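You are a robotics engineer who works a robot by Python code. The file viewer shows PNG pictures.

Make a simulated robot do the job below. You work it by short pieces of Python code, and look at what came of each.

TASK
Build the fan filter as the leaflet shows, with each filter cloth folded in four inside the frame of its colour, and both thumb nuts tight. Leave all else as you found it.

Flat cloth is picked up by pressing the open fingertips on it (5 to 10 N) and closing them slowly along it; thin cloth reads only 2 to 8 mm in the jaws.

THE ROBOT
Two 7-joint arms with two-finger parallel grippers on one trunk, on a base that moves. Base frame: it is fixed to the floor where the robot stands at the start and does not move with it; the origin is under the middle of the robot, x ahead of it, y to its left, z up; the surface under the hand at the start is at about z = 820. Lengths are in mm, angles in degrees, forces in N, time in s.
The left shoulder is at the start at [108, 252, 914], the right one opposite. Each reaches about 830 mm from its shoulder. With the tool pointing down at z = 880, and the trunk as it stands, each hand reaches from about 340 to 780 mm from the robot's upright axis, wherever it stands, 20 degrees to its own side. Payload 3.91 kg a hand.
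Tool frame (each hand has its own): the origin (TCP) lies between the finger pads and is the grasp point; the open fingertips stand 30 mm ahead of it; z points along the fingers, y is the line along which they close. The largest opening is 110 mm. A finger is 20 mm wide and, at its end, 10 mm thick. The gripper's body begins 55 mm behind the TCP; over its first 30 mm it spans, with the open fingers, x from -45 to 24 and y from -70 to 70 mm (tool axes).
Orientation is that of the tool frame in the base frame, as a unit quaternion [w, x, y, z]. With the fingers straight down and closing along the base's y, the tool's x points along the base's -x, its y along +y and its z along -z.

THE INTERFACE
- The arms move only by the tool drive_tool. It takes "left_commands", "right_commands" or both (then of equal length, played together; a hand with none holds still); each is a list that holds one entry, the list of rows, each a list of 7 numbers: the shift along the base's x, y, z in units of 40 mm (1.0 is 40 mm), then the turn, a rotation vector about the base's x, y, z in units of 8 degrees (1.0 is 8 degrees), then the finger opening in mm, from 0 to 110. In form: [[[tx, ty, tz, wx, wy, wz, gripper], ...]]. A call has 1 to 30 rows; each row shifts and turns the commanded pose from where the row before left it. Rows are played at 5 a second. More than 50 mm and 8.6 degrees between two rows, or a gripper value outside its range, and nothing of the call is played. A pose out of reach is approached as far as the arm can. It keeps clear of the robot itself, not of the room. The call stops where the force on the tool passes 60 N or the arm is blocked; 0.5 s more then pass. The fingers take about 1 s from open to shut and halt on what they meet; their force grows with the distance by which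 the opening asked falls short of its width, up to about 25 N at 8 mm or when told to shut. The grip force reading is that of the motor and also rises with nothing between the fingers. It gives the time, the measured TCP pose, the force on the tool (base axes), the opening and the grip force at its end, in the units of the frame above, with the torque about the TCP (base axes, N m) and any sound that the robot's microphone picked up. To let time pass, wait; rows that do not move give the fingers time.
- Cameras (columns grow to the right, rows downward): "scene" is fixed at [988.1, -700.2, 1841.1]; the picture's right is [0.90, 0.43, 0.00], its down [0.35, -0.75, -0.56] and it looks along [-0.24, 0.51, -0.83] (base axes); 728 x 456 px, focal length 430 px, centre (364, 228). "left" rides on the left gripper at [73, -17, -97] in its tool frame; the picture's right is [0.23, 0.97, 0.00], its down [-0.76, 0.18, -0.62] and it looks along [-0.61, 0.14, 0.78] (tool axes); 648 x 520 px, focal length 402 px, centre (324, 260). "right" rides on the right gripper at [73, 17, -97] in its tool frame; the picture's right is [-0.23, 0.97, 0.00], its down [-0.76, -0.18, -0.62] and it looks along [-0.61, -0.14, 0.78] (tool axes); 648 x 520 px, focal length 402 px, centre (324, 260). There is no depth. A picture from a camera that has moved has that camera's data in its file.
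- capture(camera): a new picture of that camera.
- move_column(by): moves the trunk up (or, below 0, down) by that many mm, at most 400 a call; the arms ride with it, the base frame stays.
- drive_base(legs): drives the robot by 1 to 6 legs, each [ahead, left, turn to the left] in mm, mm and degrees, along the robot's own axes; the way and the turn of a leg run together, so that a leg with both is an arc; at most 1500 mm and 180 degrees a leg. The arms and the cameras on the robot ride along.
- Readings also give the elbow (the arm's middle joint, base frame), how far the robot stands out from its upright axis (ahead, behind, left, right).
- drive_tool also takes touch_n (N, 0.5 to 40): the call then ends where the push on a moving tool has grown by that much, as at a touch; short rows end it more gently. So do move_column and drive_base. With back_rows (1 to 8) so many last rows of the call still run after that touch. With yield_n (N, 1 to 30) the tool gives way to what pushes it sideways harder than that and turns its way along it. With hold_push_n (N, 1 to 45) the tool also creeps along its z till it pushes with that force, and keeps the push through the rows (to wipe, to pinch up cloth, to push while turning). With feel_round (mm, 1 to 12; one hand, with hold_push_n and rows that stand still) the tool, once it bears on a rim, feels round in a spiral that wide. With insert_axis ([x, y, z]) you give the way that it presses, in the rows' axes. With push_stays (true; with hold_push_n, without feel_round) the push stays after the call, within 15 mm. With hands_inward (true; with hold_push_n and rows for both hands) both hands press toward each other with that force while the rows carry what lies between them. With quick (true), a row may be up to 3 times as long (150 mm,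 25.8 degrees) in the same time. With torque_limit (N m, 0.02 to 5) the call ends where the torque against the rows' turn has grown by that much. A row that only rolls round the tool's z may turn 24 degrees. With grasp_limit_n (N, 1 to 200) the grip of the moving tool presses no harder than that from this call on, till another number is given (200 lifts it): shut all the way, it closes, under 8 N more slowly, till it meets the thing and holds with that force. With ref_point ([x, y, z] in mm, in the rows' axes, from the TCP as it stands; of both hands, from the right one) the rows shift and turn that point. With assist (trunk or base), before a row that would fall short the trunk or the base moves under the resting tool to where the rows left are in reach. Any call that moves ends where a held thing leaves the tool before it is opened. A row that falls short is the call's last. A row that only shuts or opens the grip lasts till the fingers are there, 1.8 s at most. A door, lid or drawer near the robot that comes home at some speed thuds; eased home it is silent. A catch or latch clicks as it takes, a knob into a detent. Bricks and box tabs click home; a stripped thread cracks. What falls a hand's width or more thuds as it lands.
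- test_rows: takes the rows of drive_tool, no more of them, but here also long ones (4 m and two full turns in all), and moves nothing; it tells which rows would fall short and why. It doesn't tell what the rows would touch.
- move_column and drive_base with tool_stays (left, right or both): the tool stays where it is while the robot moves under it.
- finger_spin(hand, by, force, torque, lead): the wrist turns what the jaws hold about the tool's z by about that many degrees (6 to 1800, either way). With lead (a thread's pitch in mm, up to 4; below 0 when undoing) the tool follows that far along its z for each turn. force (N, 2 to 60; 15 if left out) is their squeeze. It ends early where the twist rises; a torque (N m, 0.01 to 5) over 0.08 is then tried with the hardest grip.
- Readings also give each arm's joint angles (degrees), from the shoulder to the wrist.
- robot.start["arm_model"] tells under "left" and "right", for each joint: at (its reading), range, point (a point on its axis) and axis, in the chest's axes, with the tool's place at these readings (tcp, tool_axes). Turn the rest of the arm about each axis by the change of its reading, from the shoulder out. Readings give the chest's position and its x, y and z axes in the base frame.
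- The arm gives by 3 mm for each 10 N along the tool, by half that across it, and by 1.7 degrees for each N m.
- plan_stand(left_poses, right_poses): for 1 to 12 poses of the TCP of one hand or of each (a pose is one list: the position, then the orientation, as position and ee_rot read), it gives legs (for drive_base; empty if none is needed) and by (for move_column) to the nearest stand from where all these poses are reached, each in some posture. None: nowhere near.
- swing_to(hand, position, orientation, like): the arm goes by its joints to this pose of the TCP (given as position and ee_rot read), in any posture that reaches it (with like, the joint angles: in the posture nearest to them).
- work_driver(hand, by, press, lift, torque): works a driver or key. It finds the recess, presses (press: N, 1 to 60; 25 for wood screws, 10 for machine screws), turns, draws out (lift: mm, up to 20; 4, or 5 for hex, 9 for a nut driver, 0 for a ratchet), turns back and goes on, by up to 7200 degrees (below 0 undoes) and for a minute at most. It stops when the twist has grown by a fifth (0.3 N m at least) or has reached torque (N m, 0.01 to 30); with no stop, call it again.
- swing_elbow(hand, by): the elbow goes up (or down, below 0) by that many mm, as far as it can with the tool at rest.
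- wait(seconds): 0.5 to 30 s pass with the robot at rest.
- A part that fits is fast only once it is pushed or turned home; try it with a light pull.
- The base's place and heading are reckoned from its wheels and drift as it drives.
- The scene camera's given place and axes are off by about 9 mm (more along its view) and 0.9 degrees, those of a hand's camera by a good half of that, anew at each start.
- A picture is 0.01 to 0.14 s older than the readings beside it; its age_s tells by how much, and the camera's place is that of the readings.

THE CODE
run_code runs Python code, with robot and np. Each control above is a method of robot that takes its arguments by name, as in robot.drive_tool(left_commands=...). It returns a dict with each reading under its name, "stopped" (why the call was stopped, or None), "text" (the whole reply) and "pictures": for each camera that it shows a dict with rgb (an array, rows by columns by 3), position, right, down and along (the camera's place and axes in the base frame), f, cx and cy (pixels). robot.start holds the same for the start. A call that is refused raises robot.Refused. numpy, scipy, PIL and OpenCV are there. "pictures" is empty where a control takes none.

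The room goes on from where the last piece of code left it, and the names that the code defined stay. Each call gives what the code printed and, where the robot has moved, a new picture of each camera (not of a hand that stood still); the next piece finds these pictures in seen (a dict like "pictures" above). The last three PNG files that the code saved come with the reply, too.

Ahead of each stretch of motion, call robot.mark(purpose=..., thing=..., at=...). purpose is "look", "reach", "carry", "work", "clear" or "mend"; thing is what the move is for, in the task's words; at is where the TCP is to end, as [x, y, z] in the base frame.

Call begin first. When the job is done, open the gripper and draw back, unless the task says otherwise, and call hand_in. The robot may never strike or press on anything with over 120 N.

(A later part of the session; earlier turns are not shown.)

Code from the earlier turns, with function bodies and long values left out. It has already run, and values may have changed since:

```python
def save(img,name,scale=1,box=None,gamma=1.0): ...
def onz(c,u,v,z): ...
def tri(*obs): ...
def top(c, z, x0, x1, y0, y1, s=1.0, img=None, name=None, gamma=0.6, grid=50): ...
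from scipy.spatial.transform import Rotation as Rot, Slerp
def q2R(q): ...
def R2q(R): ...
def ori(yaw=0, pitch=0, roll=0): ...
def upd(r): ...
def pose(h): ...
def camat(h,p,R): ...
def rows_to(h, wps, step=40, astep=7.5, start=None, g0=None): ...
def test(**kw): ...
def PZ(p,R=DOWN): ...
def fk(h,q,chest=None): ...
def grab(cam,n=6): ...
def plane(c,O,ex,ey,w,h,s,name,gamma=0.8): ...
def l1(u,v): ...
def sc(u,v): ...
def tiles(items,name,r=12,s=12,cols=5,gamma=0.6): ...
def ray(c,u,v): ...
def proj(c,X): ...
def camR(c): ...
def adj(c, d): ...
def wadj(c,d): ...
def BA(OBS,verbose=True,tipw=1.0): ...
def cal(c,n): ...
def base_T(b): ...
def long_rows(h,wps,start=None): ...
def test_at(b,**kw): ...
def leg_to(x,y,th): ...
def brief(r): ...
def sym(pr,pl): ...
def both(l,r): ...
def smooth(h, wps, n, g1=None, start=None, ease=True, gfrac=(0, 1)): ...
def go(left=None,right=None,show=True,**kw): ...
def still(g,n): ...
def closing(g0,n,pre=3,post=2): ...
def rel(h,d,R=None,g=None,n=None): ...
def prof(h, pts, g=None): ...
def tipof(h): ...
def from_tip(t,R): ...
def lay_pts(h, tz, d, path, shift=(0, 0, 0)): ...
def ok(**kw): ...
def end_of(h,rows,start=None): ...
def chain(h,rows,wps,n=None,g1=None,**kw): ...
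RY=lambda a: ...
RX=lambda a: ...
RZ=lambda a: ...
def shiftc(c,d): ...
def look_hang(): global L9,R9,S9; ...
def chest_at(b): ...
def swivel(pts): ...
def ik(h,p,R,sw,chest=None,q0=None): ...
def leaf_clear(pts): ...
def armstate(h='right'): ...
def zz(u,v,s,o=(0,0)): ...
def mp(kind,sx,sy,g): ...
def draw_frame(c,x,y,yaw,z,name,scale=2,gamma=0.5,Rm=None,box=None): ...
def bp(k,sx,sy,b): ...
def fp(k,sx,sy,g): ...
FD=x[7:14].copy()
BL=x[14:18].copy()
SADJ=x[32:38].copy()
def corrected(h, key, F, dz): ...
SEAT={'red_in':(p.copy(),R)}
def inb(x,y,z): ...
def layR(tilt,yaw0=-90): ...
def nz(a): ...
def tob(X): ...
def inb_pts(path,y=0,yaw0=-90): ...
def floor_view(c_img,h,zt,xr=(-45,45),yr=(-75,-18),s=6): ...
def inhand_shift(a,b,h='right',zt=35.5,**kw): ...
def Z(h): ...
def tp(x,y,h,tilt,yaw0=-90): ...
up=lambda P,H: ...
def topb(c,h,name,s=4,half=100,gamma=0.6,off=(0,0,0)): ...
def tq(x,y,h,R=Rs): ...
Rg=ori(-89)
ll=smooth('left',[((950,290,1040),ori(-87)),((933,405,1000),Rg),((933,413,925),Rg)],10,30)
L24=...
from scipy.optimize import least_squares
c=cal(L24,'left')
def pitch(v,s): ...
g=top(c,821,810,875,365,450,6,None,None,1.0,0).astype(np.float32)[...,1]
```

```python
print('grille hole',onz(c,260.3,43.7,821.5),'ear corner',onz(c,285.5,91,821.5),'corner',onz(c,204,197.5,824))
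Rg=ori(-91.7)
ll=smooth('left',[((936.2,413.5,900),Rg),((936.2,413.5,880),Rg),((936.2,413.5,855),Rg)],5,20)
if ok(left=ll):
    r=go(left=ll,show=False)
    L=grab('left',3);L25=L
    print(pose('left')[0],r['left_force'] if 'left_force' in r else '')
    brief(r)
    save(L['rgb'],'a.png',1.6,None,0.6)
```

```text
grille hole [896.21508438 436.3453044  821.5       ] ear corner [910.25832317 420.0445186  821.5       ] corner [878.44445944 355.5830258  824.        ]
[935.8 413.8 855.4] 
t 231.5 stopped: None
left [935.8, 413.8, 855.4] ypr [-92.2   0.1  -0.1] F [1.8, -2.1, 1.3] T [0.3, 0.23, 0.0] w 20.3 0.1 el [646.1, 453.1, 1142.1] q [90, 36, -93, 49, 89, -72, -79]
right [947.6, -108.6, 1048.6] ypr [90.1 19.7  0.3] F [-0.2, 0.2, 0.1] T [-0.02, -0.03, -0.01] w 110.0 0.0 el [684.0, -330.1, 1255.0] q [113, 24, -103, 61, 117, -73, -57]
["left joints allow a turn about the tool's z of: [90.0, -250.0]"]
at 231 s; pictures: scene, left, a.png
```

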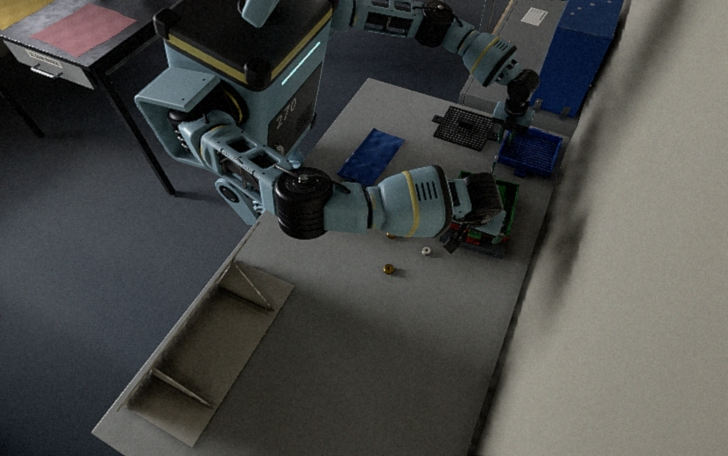

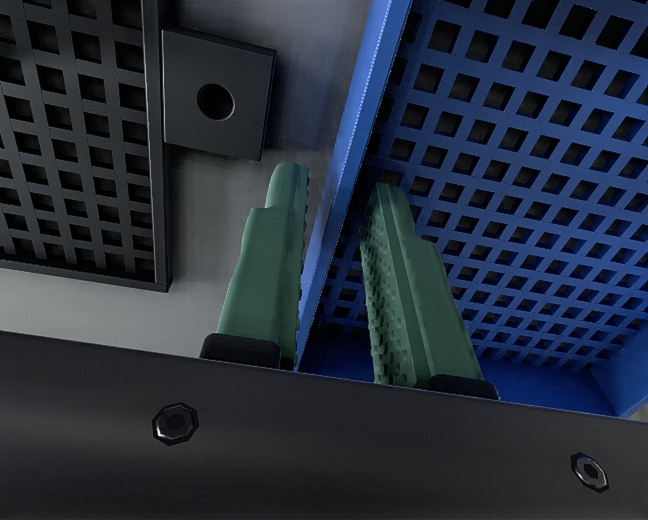

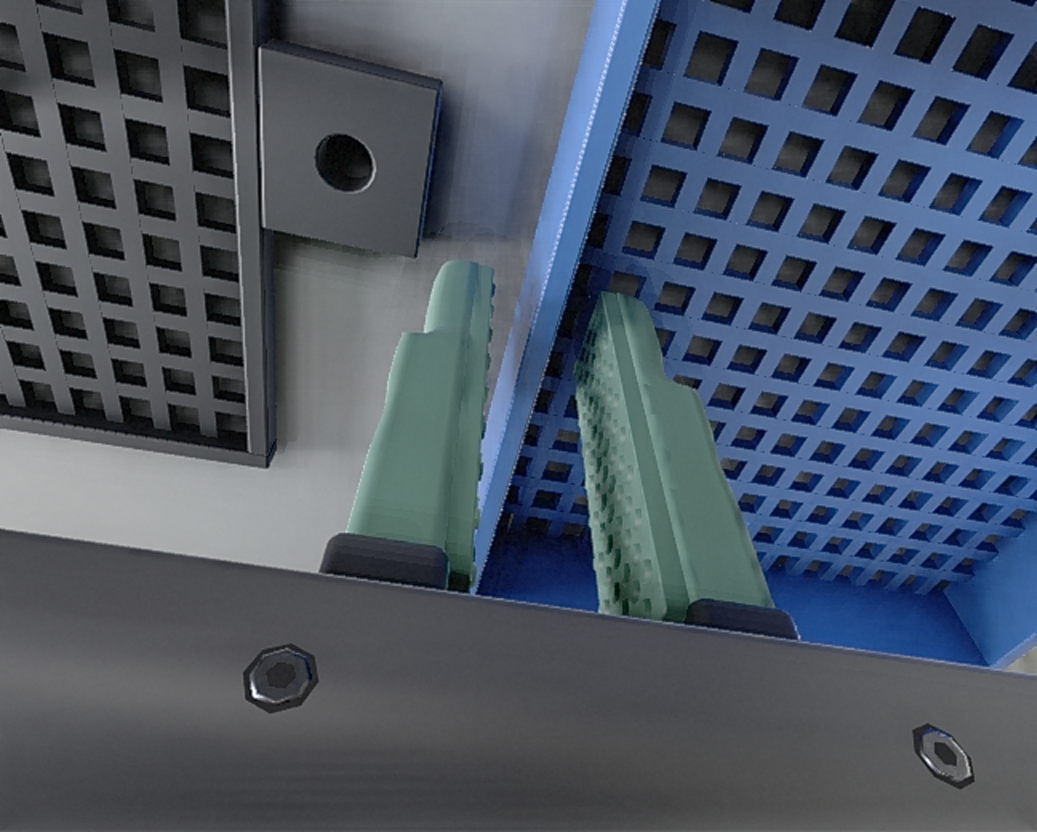

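```python
r=go(left=still(0,1),show=False)
print('w',r['left_gripper'] if 'left_gripper' in r else [k for k in r.keys()])
brief(r)
L26=grab('left',3)
p,R=pose('left')
Rb=layR(0);hov=inb(-80.6,0.8,0);hov[2]=1021
ll=prof('left',[(p+[0,0,4],R),(p+[0,0,16],R)],0)
ll=chain('left',ll,[(p+[-8,0,120],R),(p+[-25,-10,200],R),((880,300,1050),Rb),((868,130,1035),Rb),(hov,Rb)],17,0)
for i in range(1,len(ll)+1,2):
    q,Q=end_of('left',ll[:i]);print(q.round(),end=' ')
print(ok(left=ll))
```

```text
w ['stopped', 'text', 't', 'left_position', 'left_ee_rot', 'left_ft_force', 'left_mean force', 'left_ft_torque', 'left_grip_width', 'left_grip_force', 'left_joint angles', 'left_elbow', 'right_position', 'right_ee_rot', 'right_ft_force', 'right_mean force', 'right_ft_torque', 'right_grip_width', 'right_grip_force', 'right_joint angles', 'right_elbow', "left joints allow a turn about the tool's z of", 'trunk travel left (down, up)', 'robot x, y, heading', 'stands out', 'chest position', 'chest axes', 'pictures']
t 232.0 stopped: None
left [935.7, 413.8, 855.0] ypr [-92.2   0.1  -0.2] F [2.0, -2.3, 1.2] T [0.35, 0.3, 0.0] w 4.5 25.2 el [646.1, 453.1, 1142.1] q [90, 36, -93, 49, 89, -72, -79]
right [947.7, -108.7, 1048.3] ypr [90.1 19.7  0.3] F [0.1, 0.1, -0.4] T [0.02, 0.01, 0.0] w 110.0 0.2 el [684.0, -330.1, 1255.0] q [113, 24, -103, 61, 117, -73, -57]
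['left_mean force: [1.82, -2.26, 1.29]', 'right_mean force: [-0.05, 0.09, -0.25]', "left joints allow a turn about the tool's z of: [90.0, -250.0]"]
[936. 414. 859.] [934. 414. 886.] [928. 409. 942.] [916. 388. 993.] [ 902.  344. 1024.] [ 890.  290. 1036.] [ 881.  235. 1038.] [ 874.  179. 1035.] [ 869.  123. 1028.] [ 867.   93. 1021.] True
at 232 s; pictures: scene, left
```

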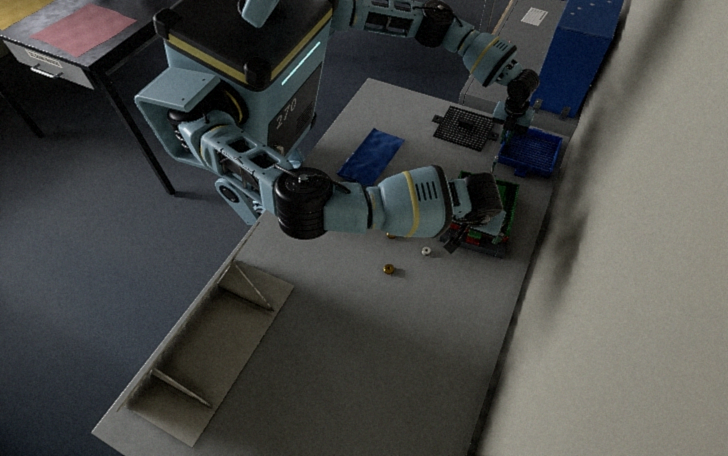

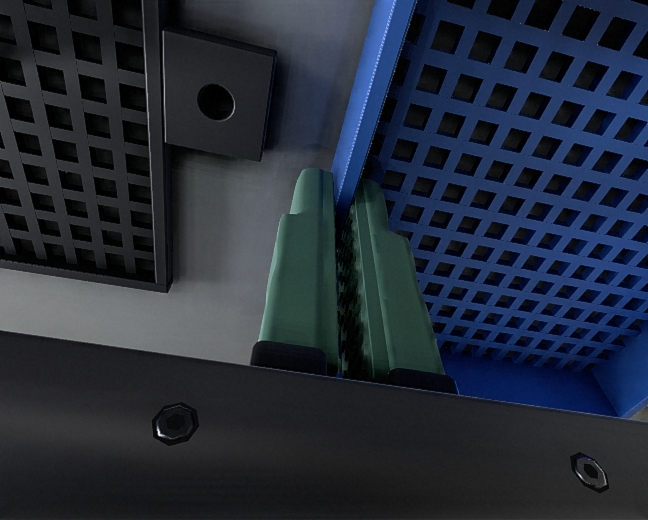

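```python
robot.mark(purpose='carry',thing='blue frame',at=[867.1,92.9,935])
r=go(left=ll)
L=grab('left',4);Rr=grab('right',6);S=grab('scene',6);L27,R27,S27=L,Rr,S
save(Rr['rgb'],'a.png',3.5,(180,90,470,380),0.6);save(S['rgb'],'b.png',6,(420,110,570,260),0.6)
save(L['rgb'],'c.png',1.6,None,0.6)
```

```text
t 236.2 stopped: None
left [867.1, 92.1, 1020.5] ypr [-84.6   0.3   0.4] F [1.4, -1.7, -0.2] T [0.23, 0.29, -0.01] w 4.3 24.9 el [698.1, 352.2, 1220.1] q [106, 17, -92, 80, 90, -88, -22]
right [947.7, -108.5, 1048.5] ypr [90.1 19.7  0.3] F [0.1, 0.1, -0.2] T [0.01, 0.02, 0.0] w 110.0 0.0 el [684.1, -329.9, 1254.1] q [113, 24, -103, 62, 117, -73, -57]
["left joints allow a turn about the tool's z of: [150.0, -190.0]"]
at 236 s; pictures: scene, left, a.png, b.png, c.png
```

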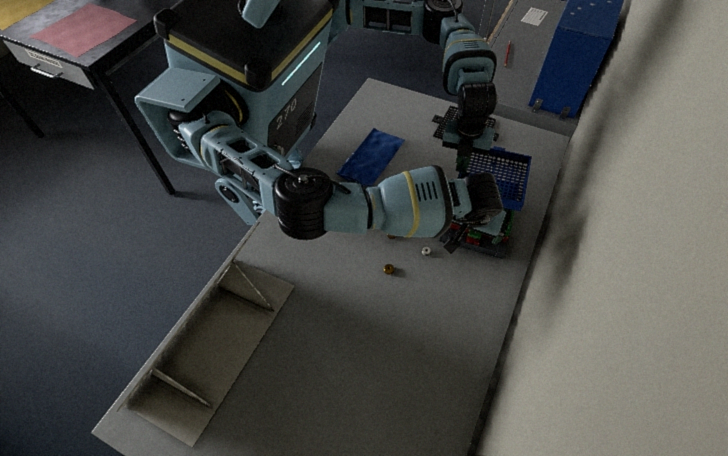

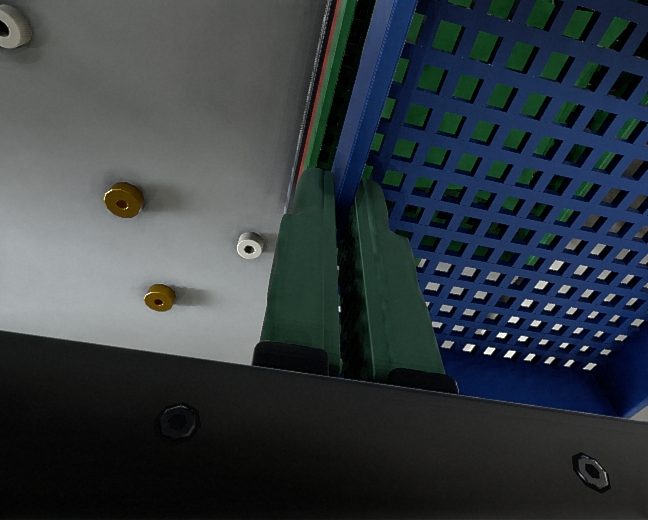

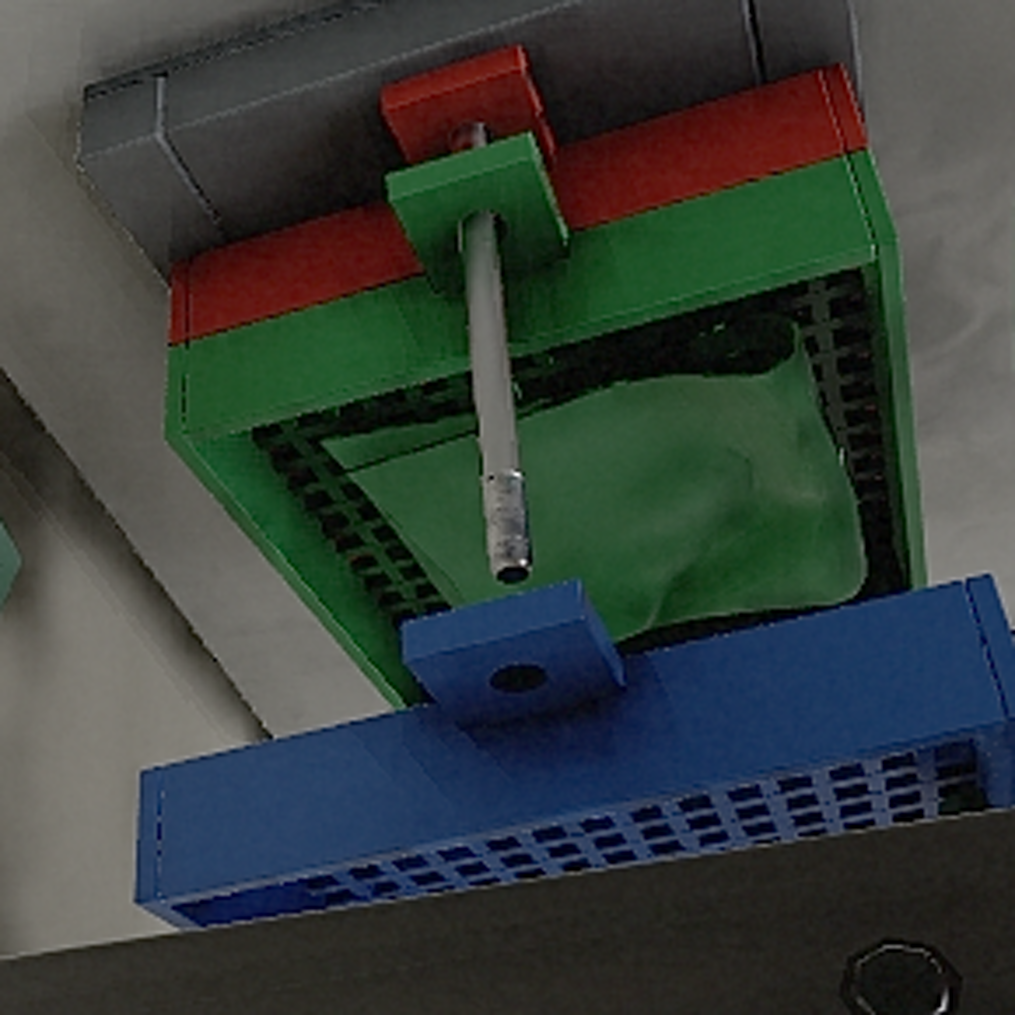

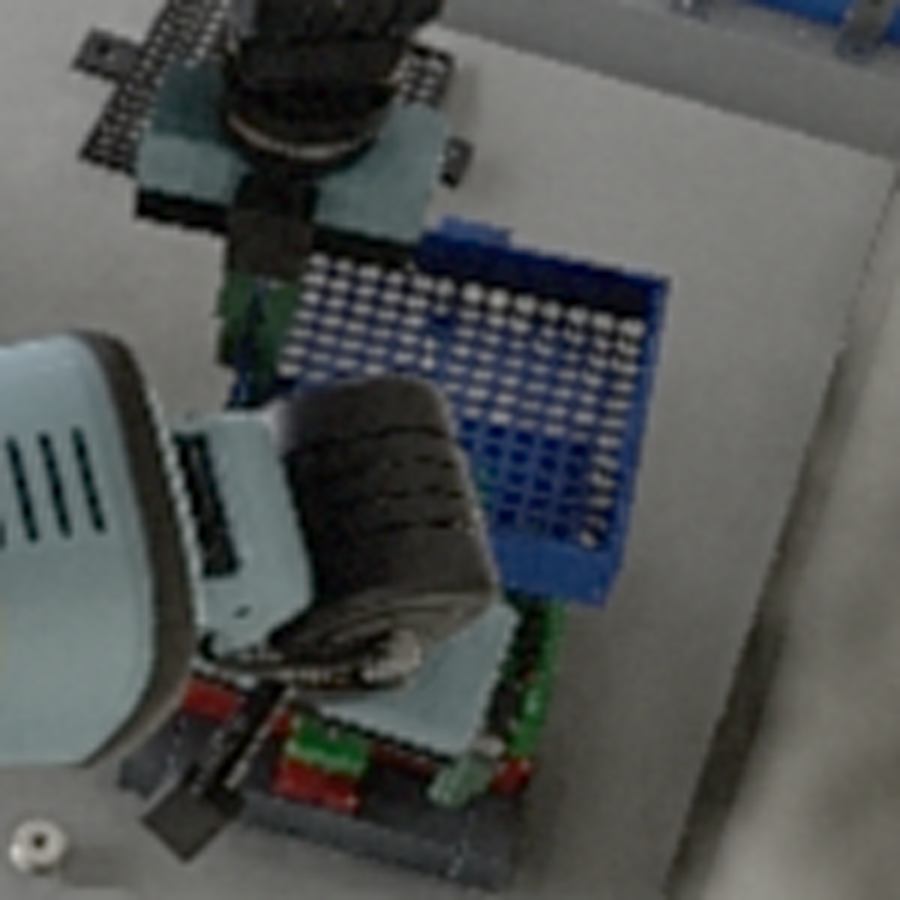

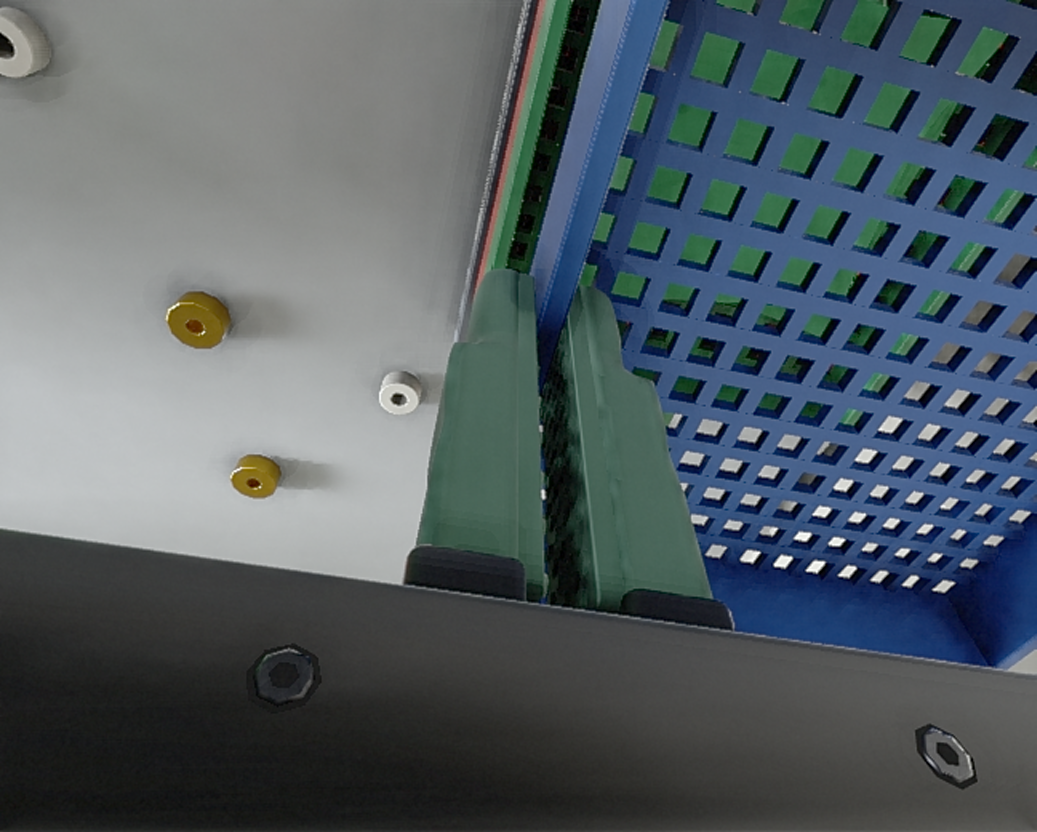

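```python
c=cal(R27,'right');z_=lambda u,v: zz(u,v,3.5,(180,90))
PK=[('rb+',172,264),('rb-',842,64),('gb+',169,345),('gb-',866,147),('gt+',165,436),('gt-',894,243),('tip',512,573),('geb+',386,175),('geb-',532,130),
('bb+',142,772),('bb-',990,574),('bt+',136,902),('bt-',1035,714),('beb+',401,623),('beb-',579,578),('bet+',404,664),('bet-',588,618),('hole',518,677)]
tiles([(c,*z_(u,v),n) for n,u,v in PK],'a.png',r=7,s=14,cols=6,gamma=0.6)
print([(n,np.round(z_(u,v),1).tolist()) for n,u,v in PK])
```

```text
[('rb+', [228.8, 165.1]), ('rb-', [420.2, 107.9]), ('gb+', [227.9, 188.2]), ('gb-', [427.1, 131.6]), ('gt+', [226.8, 214.2]), ('gt-', [435.1, 159.1]), ('tip', [325.9, 253.4]), ('geb+', [289.9, 139.6]), ('geb-', [331.6, 126.8]), ('bb+', [220.2, 310.2]), ('bb-', [462.5, 253.6]), ('bt+', [218.5, 347.4]), ('bt-', [475.4, 293.6]), ('beb+', [294.2, 267.6]), ('beb-', [345.1, 254.8]), ('bet+', [295.1, 279.4]), ('bet-', [347.6, 266.2]), ('hole', [327.6, 283.1])]
at 236 s; pictures: a.png
```

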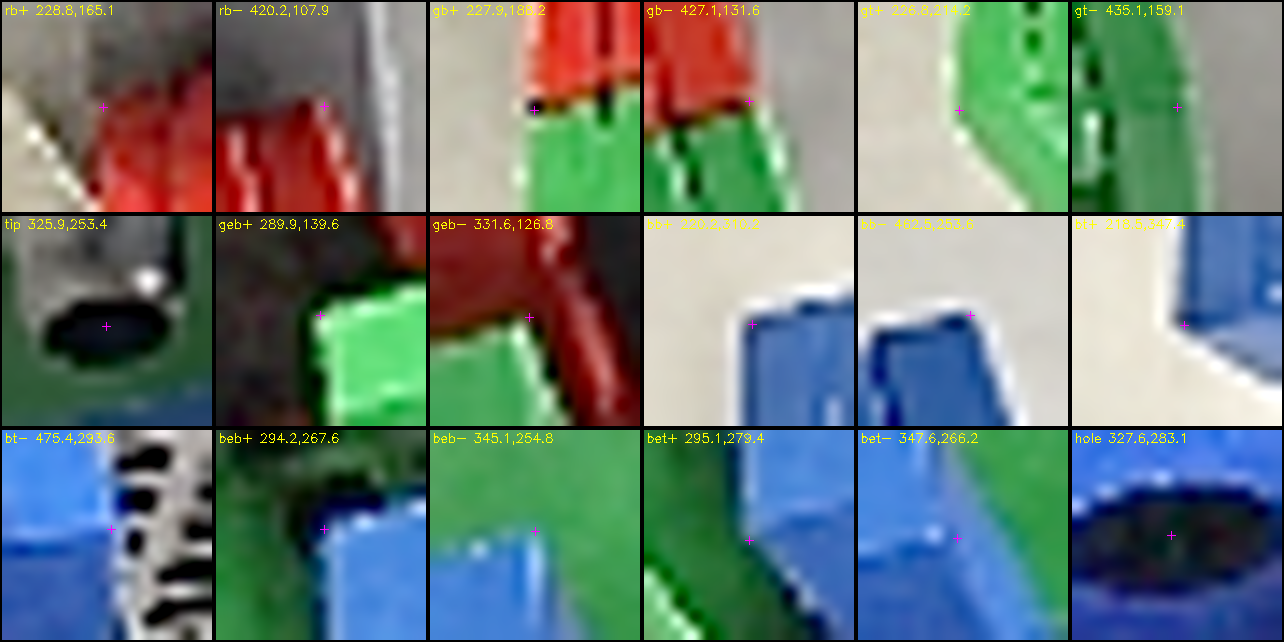

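```python
a_,H_=FD[0],FD[1]
STK=[((a_,-a_,0),228.3,164.8),((-a_,-a_,0),420.2,107.6),((a_,-a_,H_),227.3,188.0),((-a_,-a_,H_),427.3,131.8),((a_,-a_,2*H_),226.4,214.4),((-a_,-a_,2*H_),435.9,158.9),((0,-98.17,122.5),325.9,253.8),((FD[5],-FD[6],H_),289.7,139.6),((-FD[5],-FD[6],H_),331.2,127.0),((a_,a_,2*H_),*zz(312,622,3.5,(210,120)))]
BLU=[(fp('bo',1,-1,FD),219.4,310.0),(fp('bo',-1,-1,FD),462.6,253.4),(fp('to',1,-1,FD),217.8,347.4),(fp('to',-1,-1,FD),475.5,293.9),(fp('eb',1,-1,FD),294.1,267.8),(fp('eb',-1,-1,FD),345.4,254.8),(fp('et',1,-1,FD),294.8,279.6),(fp('et',-1,-1,FD),347.6,266.3),(fp('h',0,-1,FD),327.8,283.4)]
def camadj(c,x):
    c2=dict(c);Q=Rot.from_rotvec(np.radians(x[3:6]));c2['position']=np.array(c['position'])+x[:3]
    for k in('right','down','along'): c2[k]=Q.apply(c[k])
    return c2
def fitheld(c,STK,HELD,z0,prior=(1.0,1.5,1.0)):
    def res(x):
        c2=camadj(c,x[:6]);F=x[6:12];o=[]
        for P,u,v in STK: o+=list((proj(c2,inb(*P))-[u,v])/.4)
        Q=Rot.from_rotvec(np.radians(F[3:]))
        for P,u,v in HELD: o+=list((proj(c2,inb(*(Q.apply(P)+F[:3])))-[u,v])/.3)
        return np.r_[o,x[:3]/6,x[3:6]/.7,F[3:]/prior]
    s=least_squares(res,np.r_[np.zeros(6),0,0,z0,0,0,0]);C=np.linalg.inv(s.jac.T@s.jac)
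    print('cam',s.x[:6].round(2),'\nheld',s.x[6:].round(2),'+-',np.sqrt(np.diag(C))[6:].round(2),'rms',np.sqrt(np.mean(s.fun**2)).round(2))
    F=s.x[6:];Q=Rot.from_rotvec(np.radians(F[3:]))
    for sy in(1,-1): print(' hole',sy,(Q.apply([0,sy*98.17,0])+F[:3]-[0,sy*98.17,122.5]).round(2))
    return s
s=fitheld(c,STK,BLU,138)
print((s.fun[:38]*.35).round(1))
# left camera: the held wall against the green wall
cl=cal(L27,'left')
save(L27['rgb'],'a.png',5,(270,0,450,200),0.5)
```

```text
cam [ -4.64  -1.23 -16.2    0.94  -0.1   -0.2 ] 
held [  1.76   1.2  133.39  -1.34  -1.2   -0.35] +- [0.31 0.48 0.61 0.32 0.14 0.17] rms 1.68
 hole 1 [2.38 1.17 8.61]
 hole -1 [ 1.14  1.23 13.17]
[ 0.7  0.5  0.3  0.9  0.3  0.4  0.4  0.1 -0.3 -0.7 -0.2 -1.3  0.3  0.6 -0.4 -0.3 -0.7 -0.1 -0.7 -0.2 -0.5  0.1  0.4  0.7  0.1 -0.3  0.3 -1.1  0.2  0.9 -0.   1.6  0.2
 -1.4 -0.8 -0.3  0.2 -0.2]
at 236 s; pictures: a.png
```

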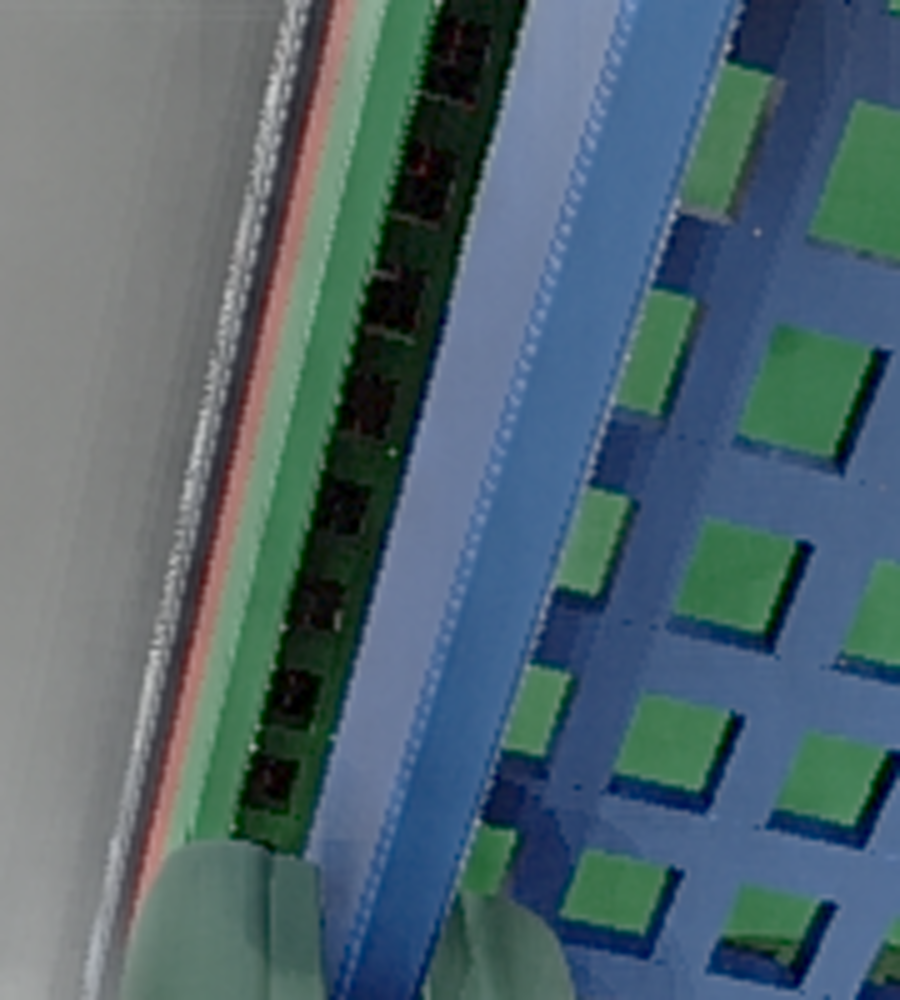

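```python
def projk(c,X,k):
    uv=proj(c,X);d=(uv-[c['cx']-.5,c['cy']-.5])/c['f'];return uv+d*c['f']*k*np.sum(d*d,-1,keepdims=True)
def fit2(c):
    def res(x):
        c2=camadj(c,x[:6]);F=x[6:12];k,H,Hs,e,el,ew=x[12:18];o=[];g=FD.copy();g[1]=H;g[4]=e;g[6]=el;g[5]=ew
        P1=[(a_,-a_,0),(-a_,-a_,0),(a_,-a_,H),(-a_,-a_,H),(a_,-a_,2*H),(-a_,-a_,2*H),(0,-98.17,Hs),(ew,-el,H),(-ew,-el,H),(a_,a_,2*H)]
        for P,(_,u,v) in zip(P1,STK): o+=list((projk(c2,inb(*P),k)-[u,v])/.4)
        Q=Rot.from_rotvec(np.radians(F[3:]))
        P2=[fp('bo',1,-1,g),fp('bo',-1,-1,g),fp('to',1,-1,g),fp('to',-1,-1,g),fp('eb',1,-1,g),fp('eb',-1,-1,g),fp('et',1,-1,g),fp('et',-1,-1,g),fp('h',0,-1,g)]
        for P,(_,u,v) in zip(P2,BLU): o+=list((projk(c2,inb(*(Q.apply(P)+F[:3])),k)-[u,v])/.3)
        return np.r_[o,x[:3]/5,x[3:6]/.7,F[3:]/[.7,1.5,1],k/.05,(H-26.6)/1,(Hs-122.5)/4,(e-6.6)/.7,(el-113.5)/1,(ew-15.9)/.5]
    s=least_squares(res,np.r_[np.zeros(6),0,0,138,0,0,0,0,26.6,122.5,6.6,113.5,15.9]);C=np.linalg.inv(s.jac.T@s.jac)
    print('cam',s.x[:6].round(2),'\nheld',s.x[6:12].round(2),'+-',np.sqrt(np.diag(C))[6:12].round(2),'dims',s.x[12:].round(3),'rms',np.sqrt(np.mean(s.fun**2)).round(2))
    F=s.x[6:12];Q=Rot.from_rotvec(np.radians(F[3:]))
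    for sy in(1,-1): print(' hole',sy,(Q.apply([0,sy*98.17,0])+F[:3]-[0,sy*98.17,s.x[14]]).round(2))
    return s
s=fit2(c)
z5=lambda u,v: zz(u,v,5,(270,0))
for nm,pts,z in [('green rim inner',[(440,5),(232,835)],BL[2]+53.2),('green rim outer',[(390,5),(188,835)],BL[2]+53.2),('blue rim inner',[(742,5),(460,888)],1020.5-13),('blue rim outer',[(636,5),(378,860)],1020.5-13),('blue bottom outer',[(527,5),(304,850)],1020.5-39.5)]:
    A_,B_=[tob(onz(cl,*z5(*q),z)) for q in pts];print(nm,A_.round(1),B_.round(1),np.degrees(np.arctan2(-(A_-B_)[0],(A_-B_)[1])).round(2))
```

```text
cam [ -4.85  -1.5  -15.24   1.01  -0.13  -0.22] 
held [  1.53   1.57 135.86  -0.06  -1.16  -0.17] +- [0.34 0.54 0.73 0.42 0.14 0.18] dims [ -0.001  27.588 123.077   7.73  112.98   16.138] rms 0.97
 hole 1 [ 1.82  1.57 12.67]
 hole -1 [ 1.23  1.57 12.89]
green rim inner [-78.8  45.6  53.2] [-79.  -37.   53.2] -0.12
green rim outer [-83.1  44.5  53.2] [-83.9 -38.2  53.2] -0.52
blue rim inner [-77.5  60.5 164.7] [-77.   18.8 164.7] 0.73
blue rim outer [-81.8  59.5 164.7] [-81.8  19.3 164.7] 0.01
blue bottom outer [-82.6  55.8 138.2] [-82.2   5.7 138.2] 0.54
at 236 s; pictures: none, as the robot has not moved
```

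```python
p,R=pose('left');Rb_=RZ(BL[3]);ctr=p+Rb_.apply([80.6,0,-39.5])
dR=Rot.from_rotvec(np.radians(Rb_.apply([0,0.5,-0.2])))
p1=ctr+Rb_.apply([-1.4,-1.4,0])+dR.apply(p-ctr);R1=dR*R
print(p1,p1-p)
pts=[(np.r_[p1[:2],z],R1) for z in (1018,1014,1010,1006,1002,998,994,990)]
r=go(left=prof('left',pts,0),touch_n=4)
Rr=grab('right',4);S=grab('scene',6)
save(Rr['rgb'],'a.png',3.5,(180,90,490,380),0.6);save(S['rgb'],'b.png',8,(440,120,550,230),0.6)
```

```text
[ 866.14991116   90.893255   1021.2018533 ] [-0.95008884 -1.206745    0.7018533 ]
t 238.2 stopped: None
left [866.7, 91.6, 990.0] ypr [-84.9   0.1  -0.3] F [0.6, -0.2, -1.3] T [0.02, 0.17, 0.01] w 4.3 25.3 el [698.1, 348.8, 1202.9] q [103, 17, -93, 79, 88, -86, -23]
right [947.8, -108.7, 1048.3] ypr [90.1 19.7  0.3] F [-0.5, -0.5, 0.1] T [0.06, -0.07, -0.02] w 110.0 0.0 el [684.1, -329.9, 1254.1] q [113, 24, -103, 62, 117, -73, -57]
["left joints allow a turn about the tool's z of: [140.0, -190.0]"]
at 238 s; pictures: scene, left, a.png, b.png
```

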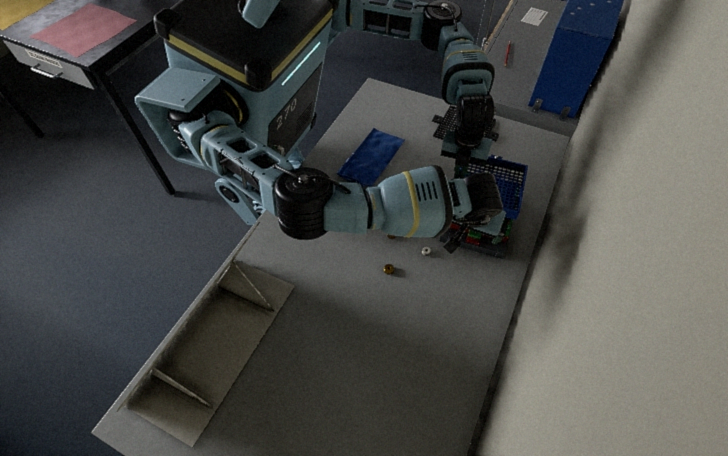

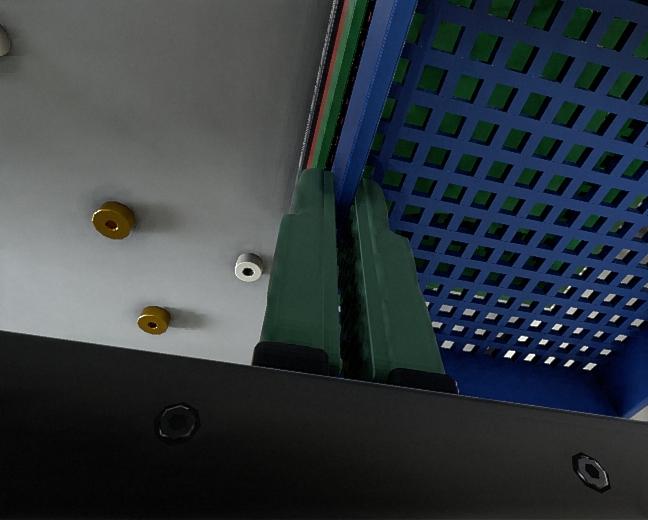

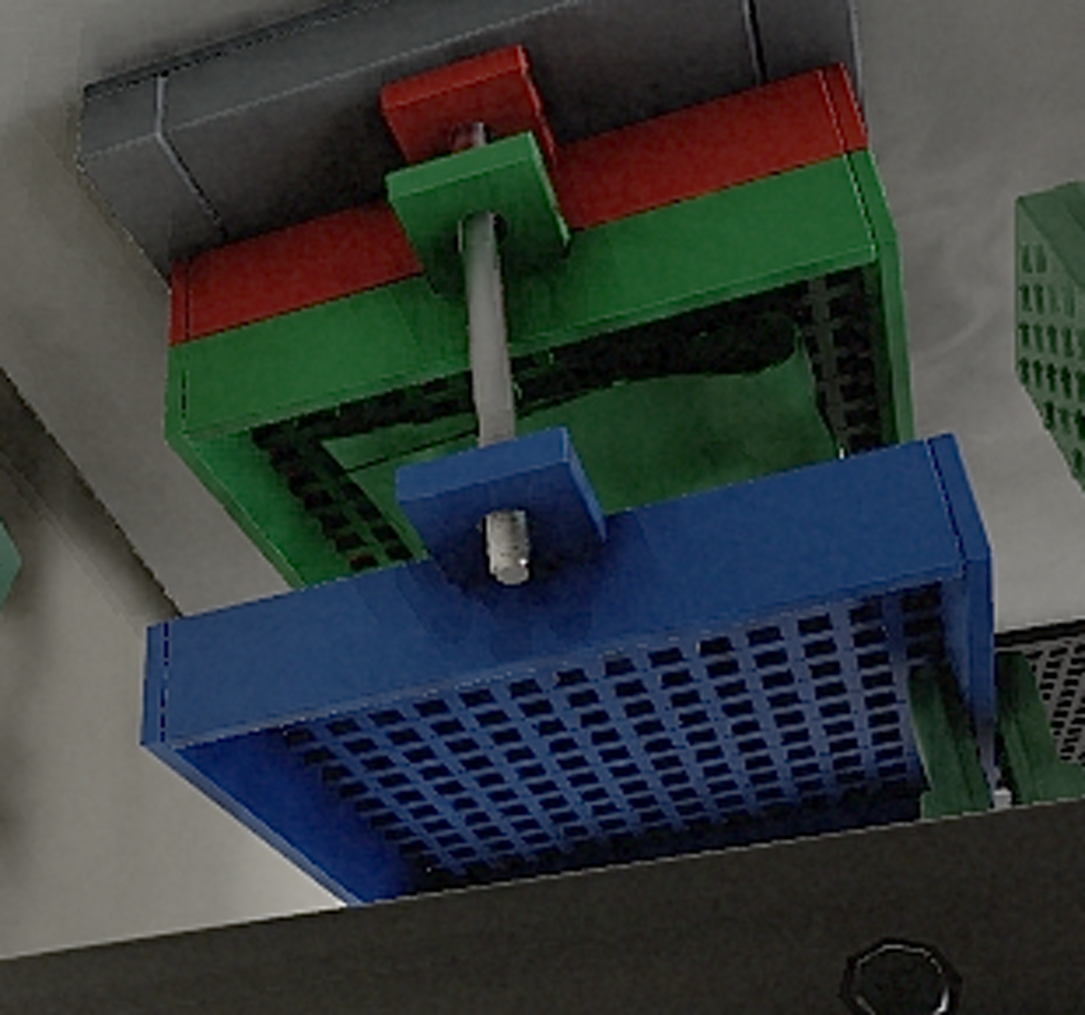

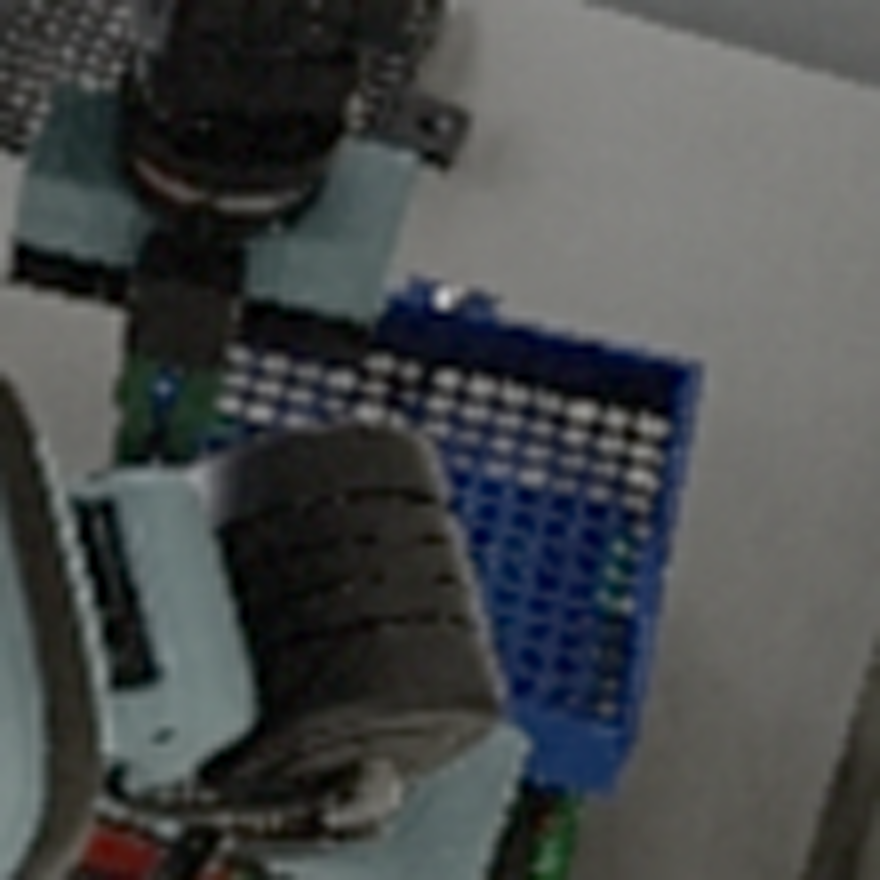

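```python
p,R=pose('left')
r=go(left=prof('left',[(np.r_[p[:2],z],R) for z in (983,972,961,952)],0),show=False)
print(r['left_position'],r['left_ft_force'],r['stopped'])
if r['stopped'] is None and np.linalg.norm(r['left_ft_force'])<6:
    r=go(left=prof('left',[(np.r_[p[:2],z],R) for z in (948,945,942.5,940,938,936,934)],0),touch_n=4)
Rr=grab('right',4);S=grab('scene',6);L=grab('left',3)
save(Rr['rgb'],'a.png',3.5,(180,90,490,380),0.6);save(S['rgb'],'b.png',8,(440,120,550,250),0.6);save(L['rgb'],'c.png',1.5,None,0.6)
```

```text
[866.3, 91.5, 951.8] [0.3, 0.0, -1.3] None
t 241.2 stopped: stopped in row 6 (left hand): the force on the tool changed by as much as was asked; the commanded pose now lies on the row's line, as far along as the tool got
left [866.7, 91.8, 941.5] ypr [-84.9  -0.   -0.2] F [0.1, -0.6, -0.2] T [0.1, 0.12, -0.02] w 4.3 25.0 el [696.2, 344.0, 1180.0] q [98, 16, -95, 76, 85, -82, -24]
right [947.6, -108.6, 1048.6] ypr [90.1 19.7  0.3] F [-0.3, -0.2, 0.0] T [0.05, -0.03, -0.02] w 110.0 0.2 el [684.0, -328.8, 1255.1] q [112, 24, -103, 61, 117, -73, -57]
["left joints allow a turn about the tool's z of: [140.0, -200.0]", "stopped in row 6 (left hand): the force on the tool changed by as much as was asked; the commanded pose now lies on the row's line, as far along as the tool got"]
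at 241 s; pictures: scene, left, a.png, b.png, c.png
```

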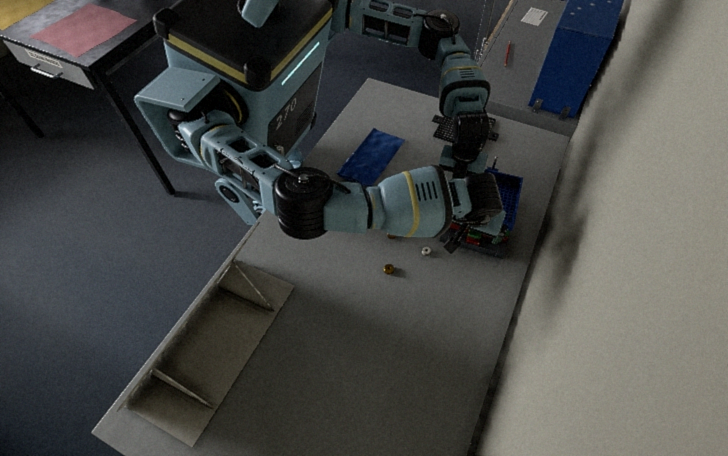

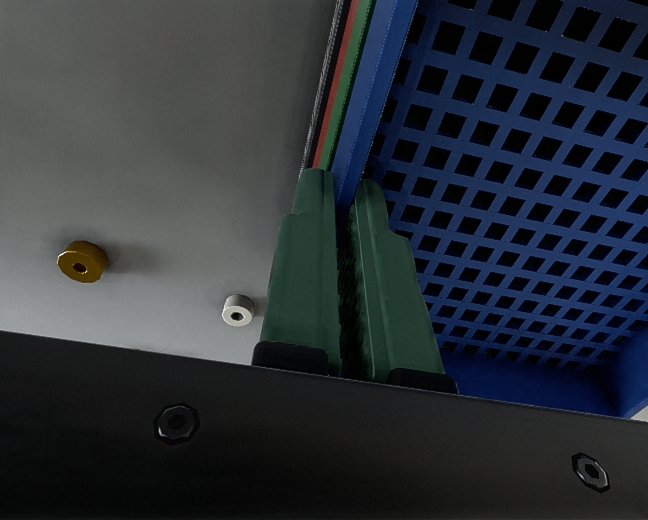

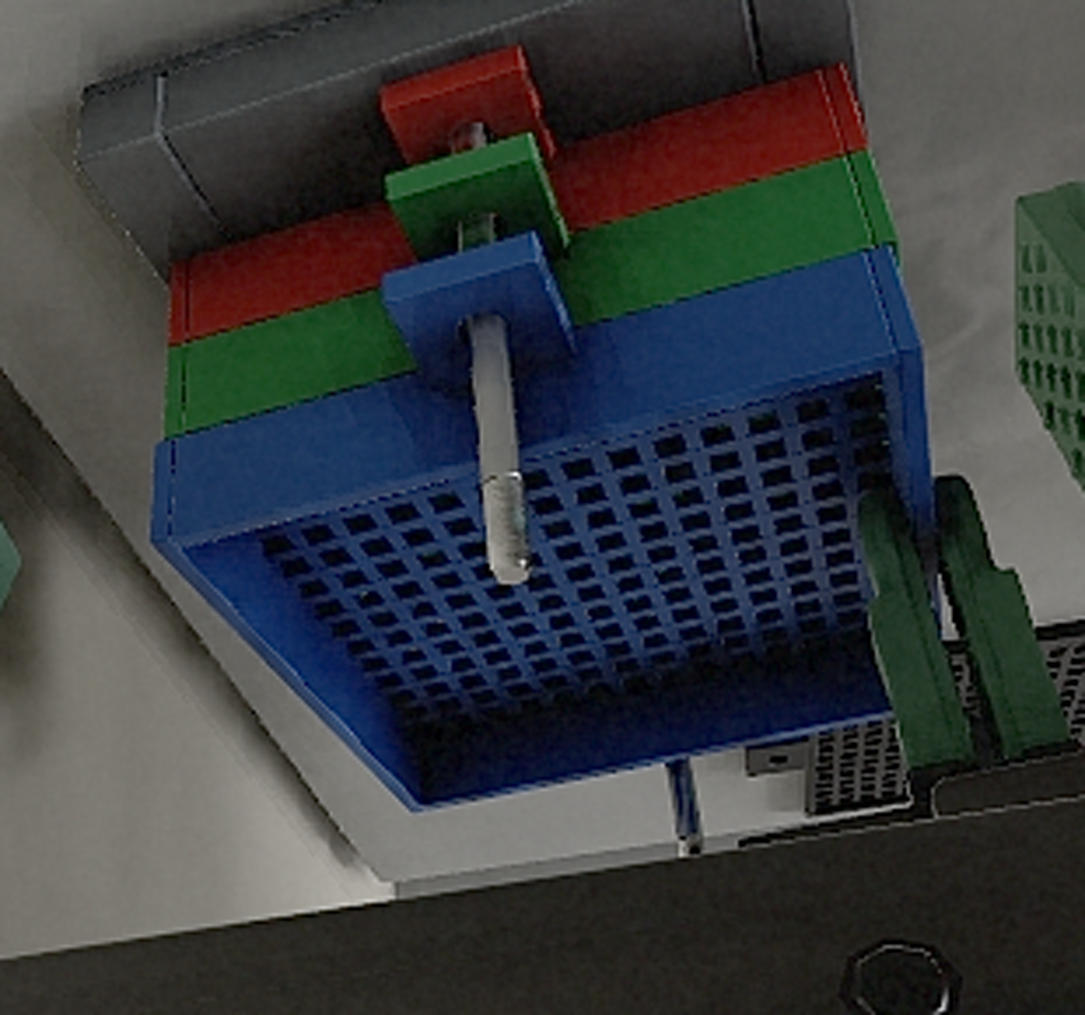

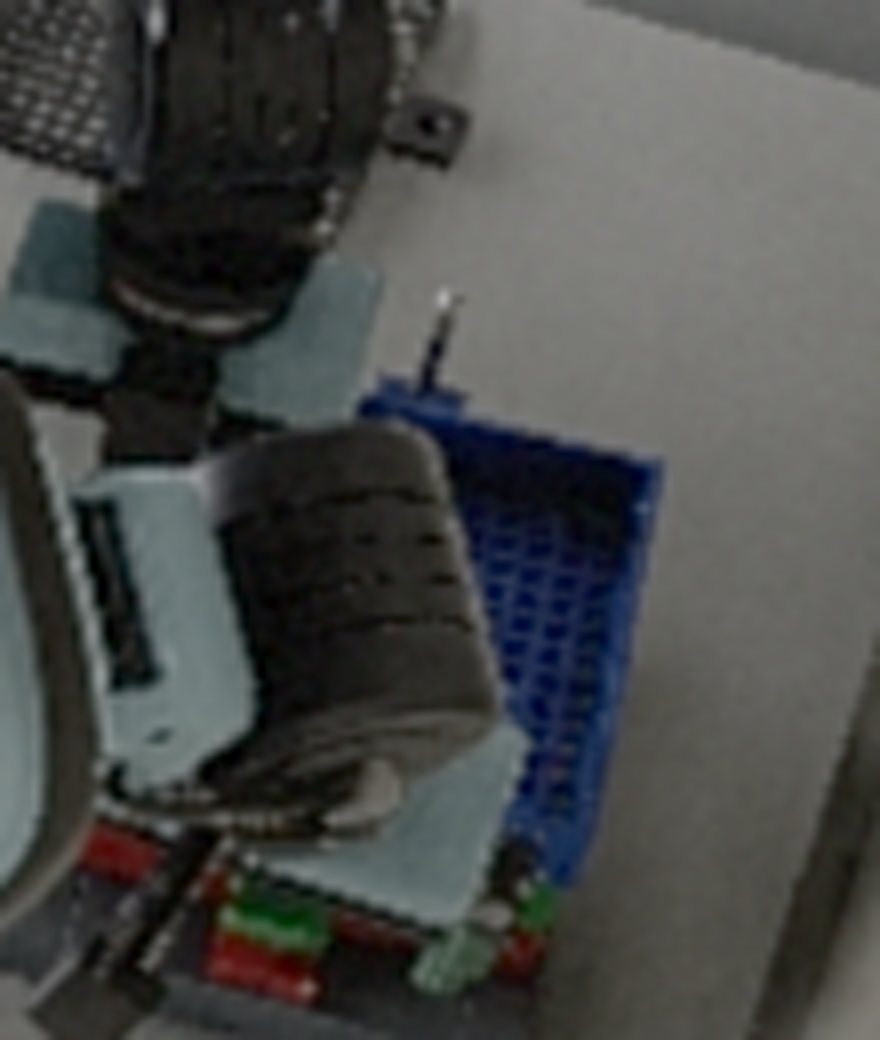

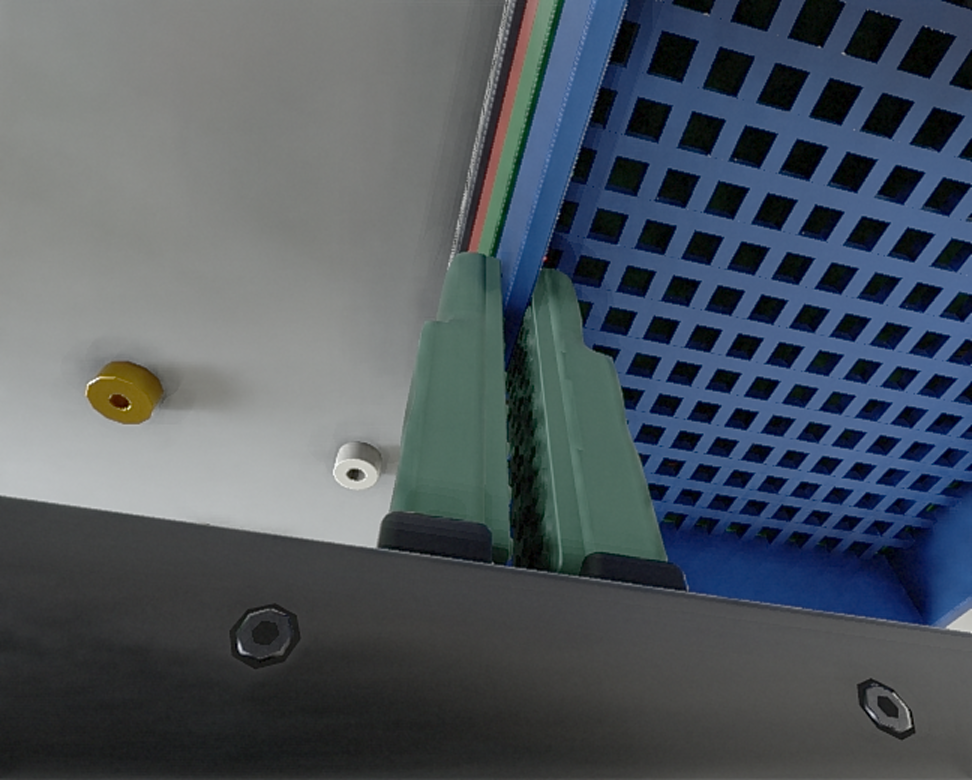

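```python
SEAT['blue']=pose('left')
print(r['trunk travel left (down, up)'],r['chest position'])
top(wadj(cal(S,'scene'),SADJ),820,460,700,20,360,3,None,'a.png',0.6,20)
for P,Rr_ in [((570,190,849),ori(0)),((570,190,920),ori(0)),((570,190,980),ori(0)),((570,190,1000),ori(0)),((590,185,1000),ori(0)),((600,200,960),ori(0))]:
    rows=rows_to('left',[((760,150,1000),ori(-40),24,1),(P,Rr_,24,1)])
    t=robot.test_rows(left_commands=[rows]);print(P,t['text'][:330].replace('\n',' | '))
```

```text
[-478.0, 37.0] [350.5, 30.6, 1229.2]
(570, 190, 849) every row is in reach
(570, 190, 920) left hand would fall short: row 2 (row 2: joint 4 at its end (1 is at the shoulder); short by 12.0 mm and 2.0 degrees; no clear posture reaches the last pose from here; it does with the base 0.0 mm ahead and 100.0 to the left; it does with the tool turned by [-11.0, 11.0, 0.0] degrees about the base axes; with assist the robot l
(570, 190, 980) left hand would fall short: row 2 (row 2: joint 4 at its end (1 is at the shoulder); short by 33.0 mm and 7.0 degrees; the last pose is in reach with the trunk moved by -450.0 mm; with assist the robot looks for a place from which the rows are in reach)
(570, 190, 1000) left hand would fall short: row 2 (row 2: joint 4 at its end (1 is at the shoulder); short by 35.0 mm and 7.0 degrees; the last pose is in reach with the trunk moved by -450.0 mm; with assist the robot looks for a place from which the rows are in reach)
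(590, 185, 1000) left hand would fall short: row 2 (row 2: joint 4 at its end (1 is at the shoulder); short by 14.0 mm and 3.0 degrees; the last pose is in reach with the trunk moved by -450.0 mm; with assist the robot looks for a place from which the rows are in reach)
(600, 200, 960) every row is in reach
at 241 s; pictures: scene, a.png
```

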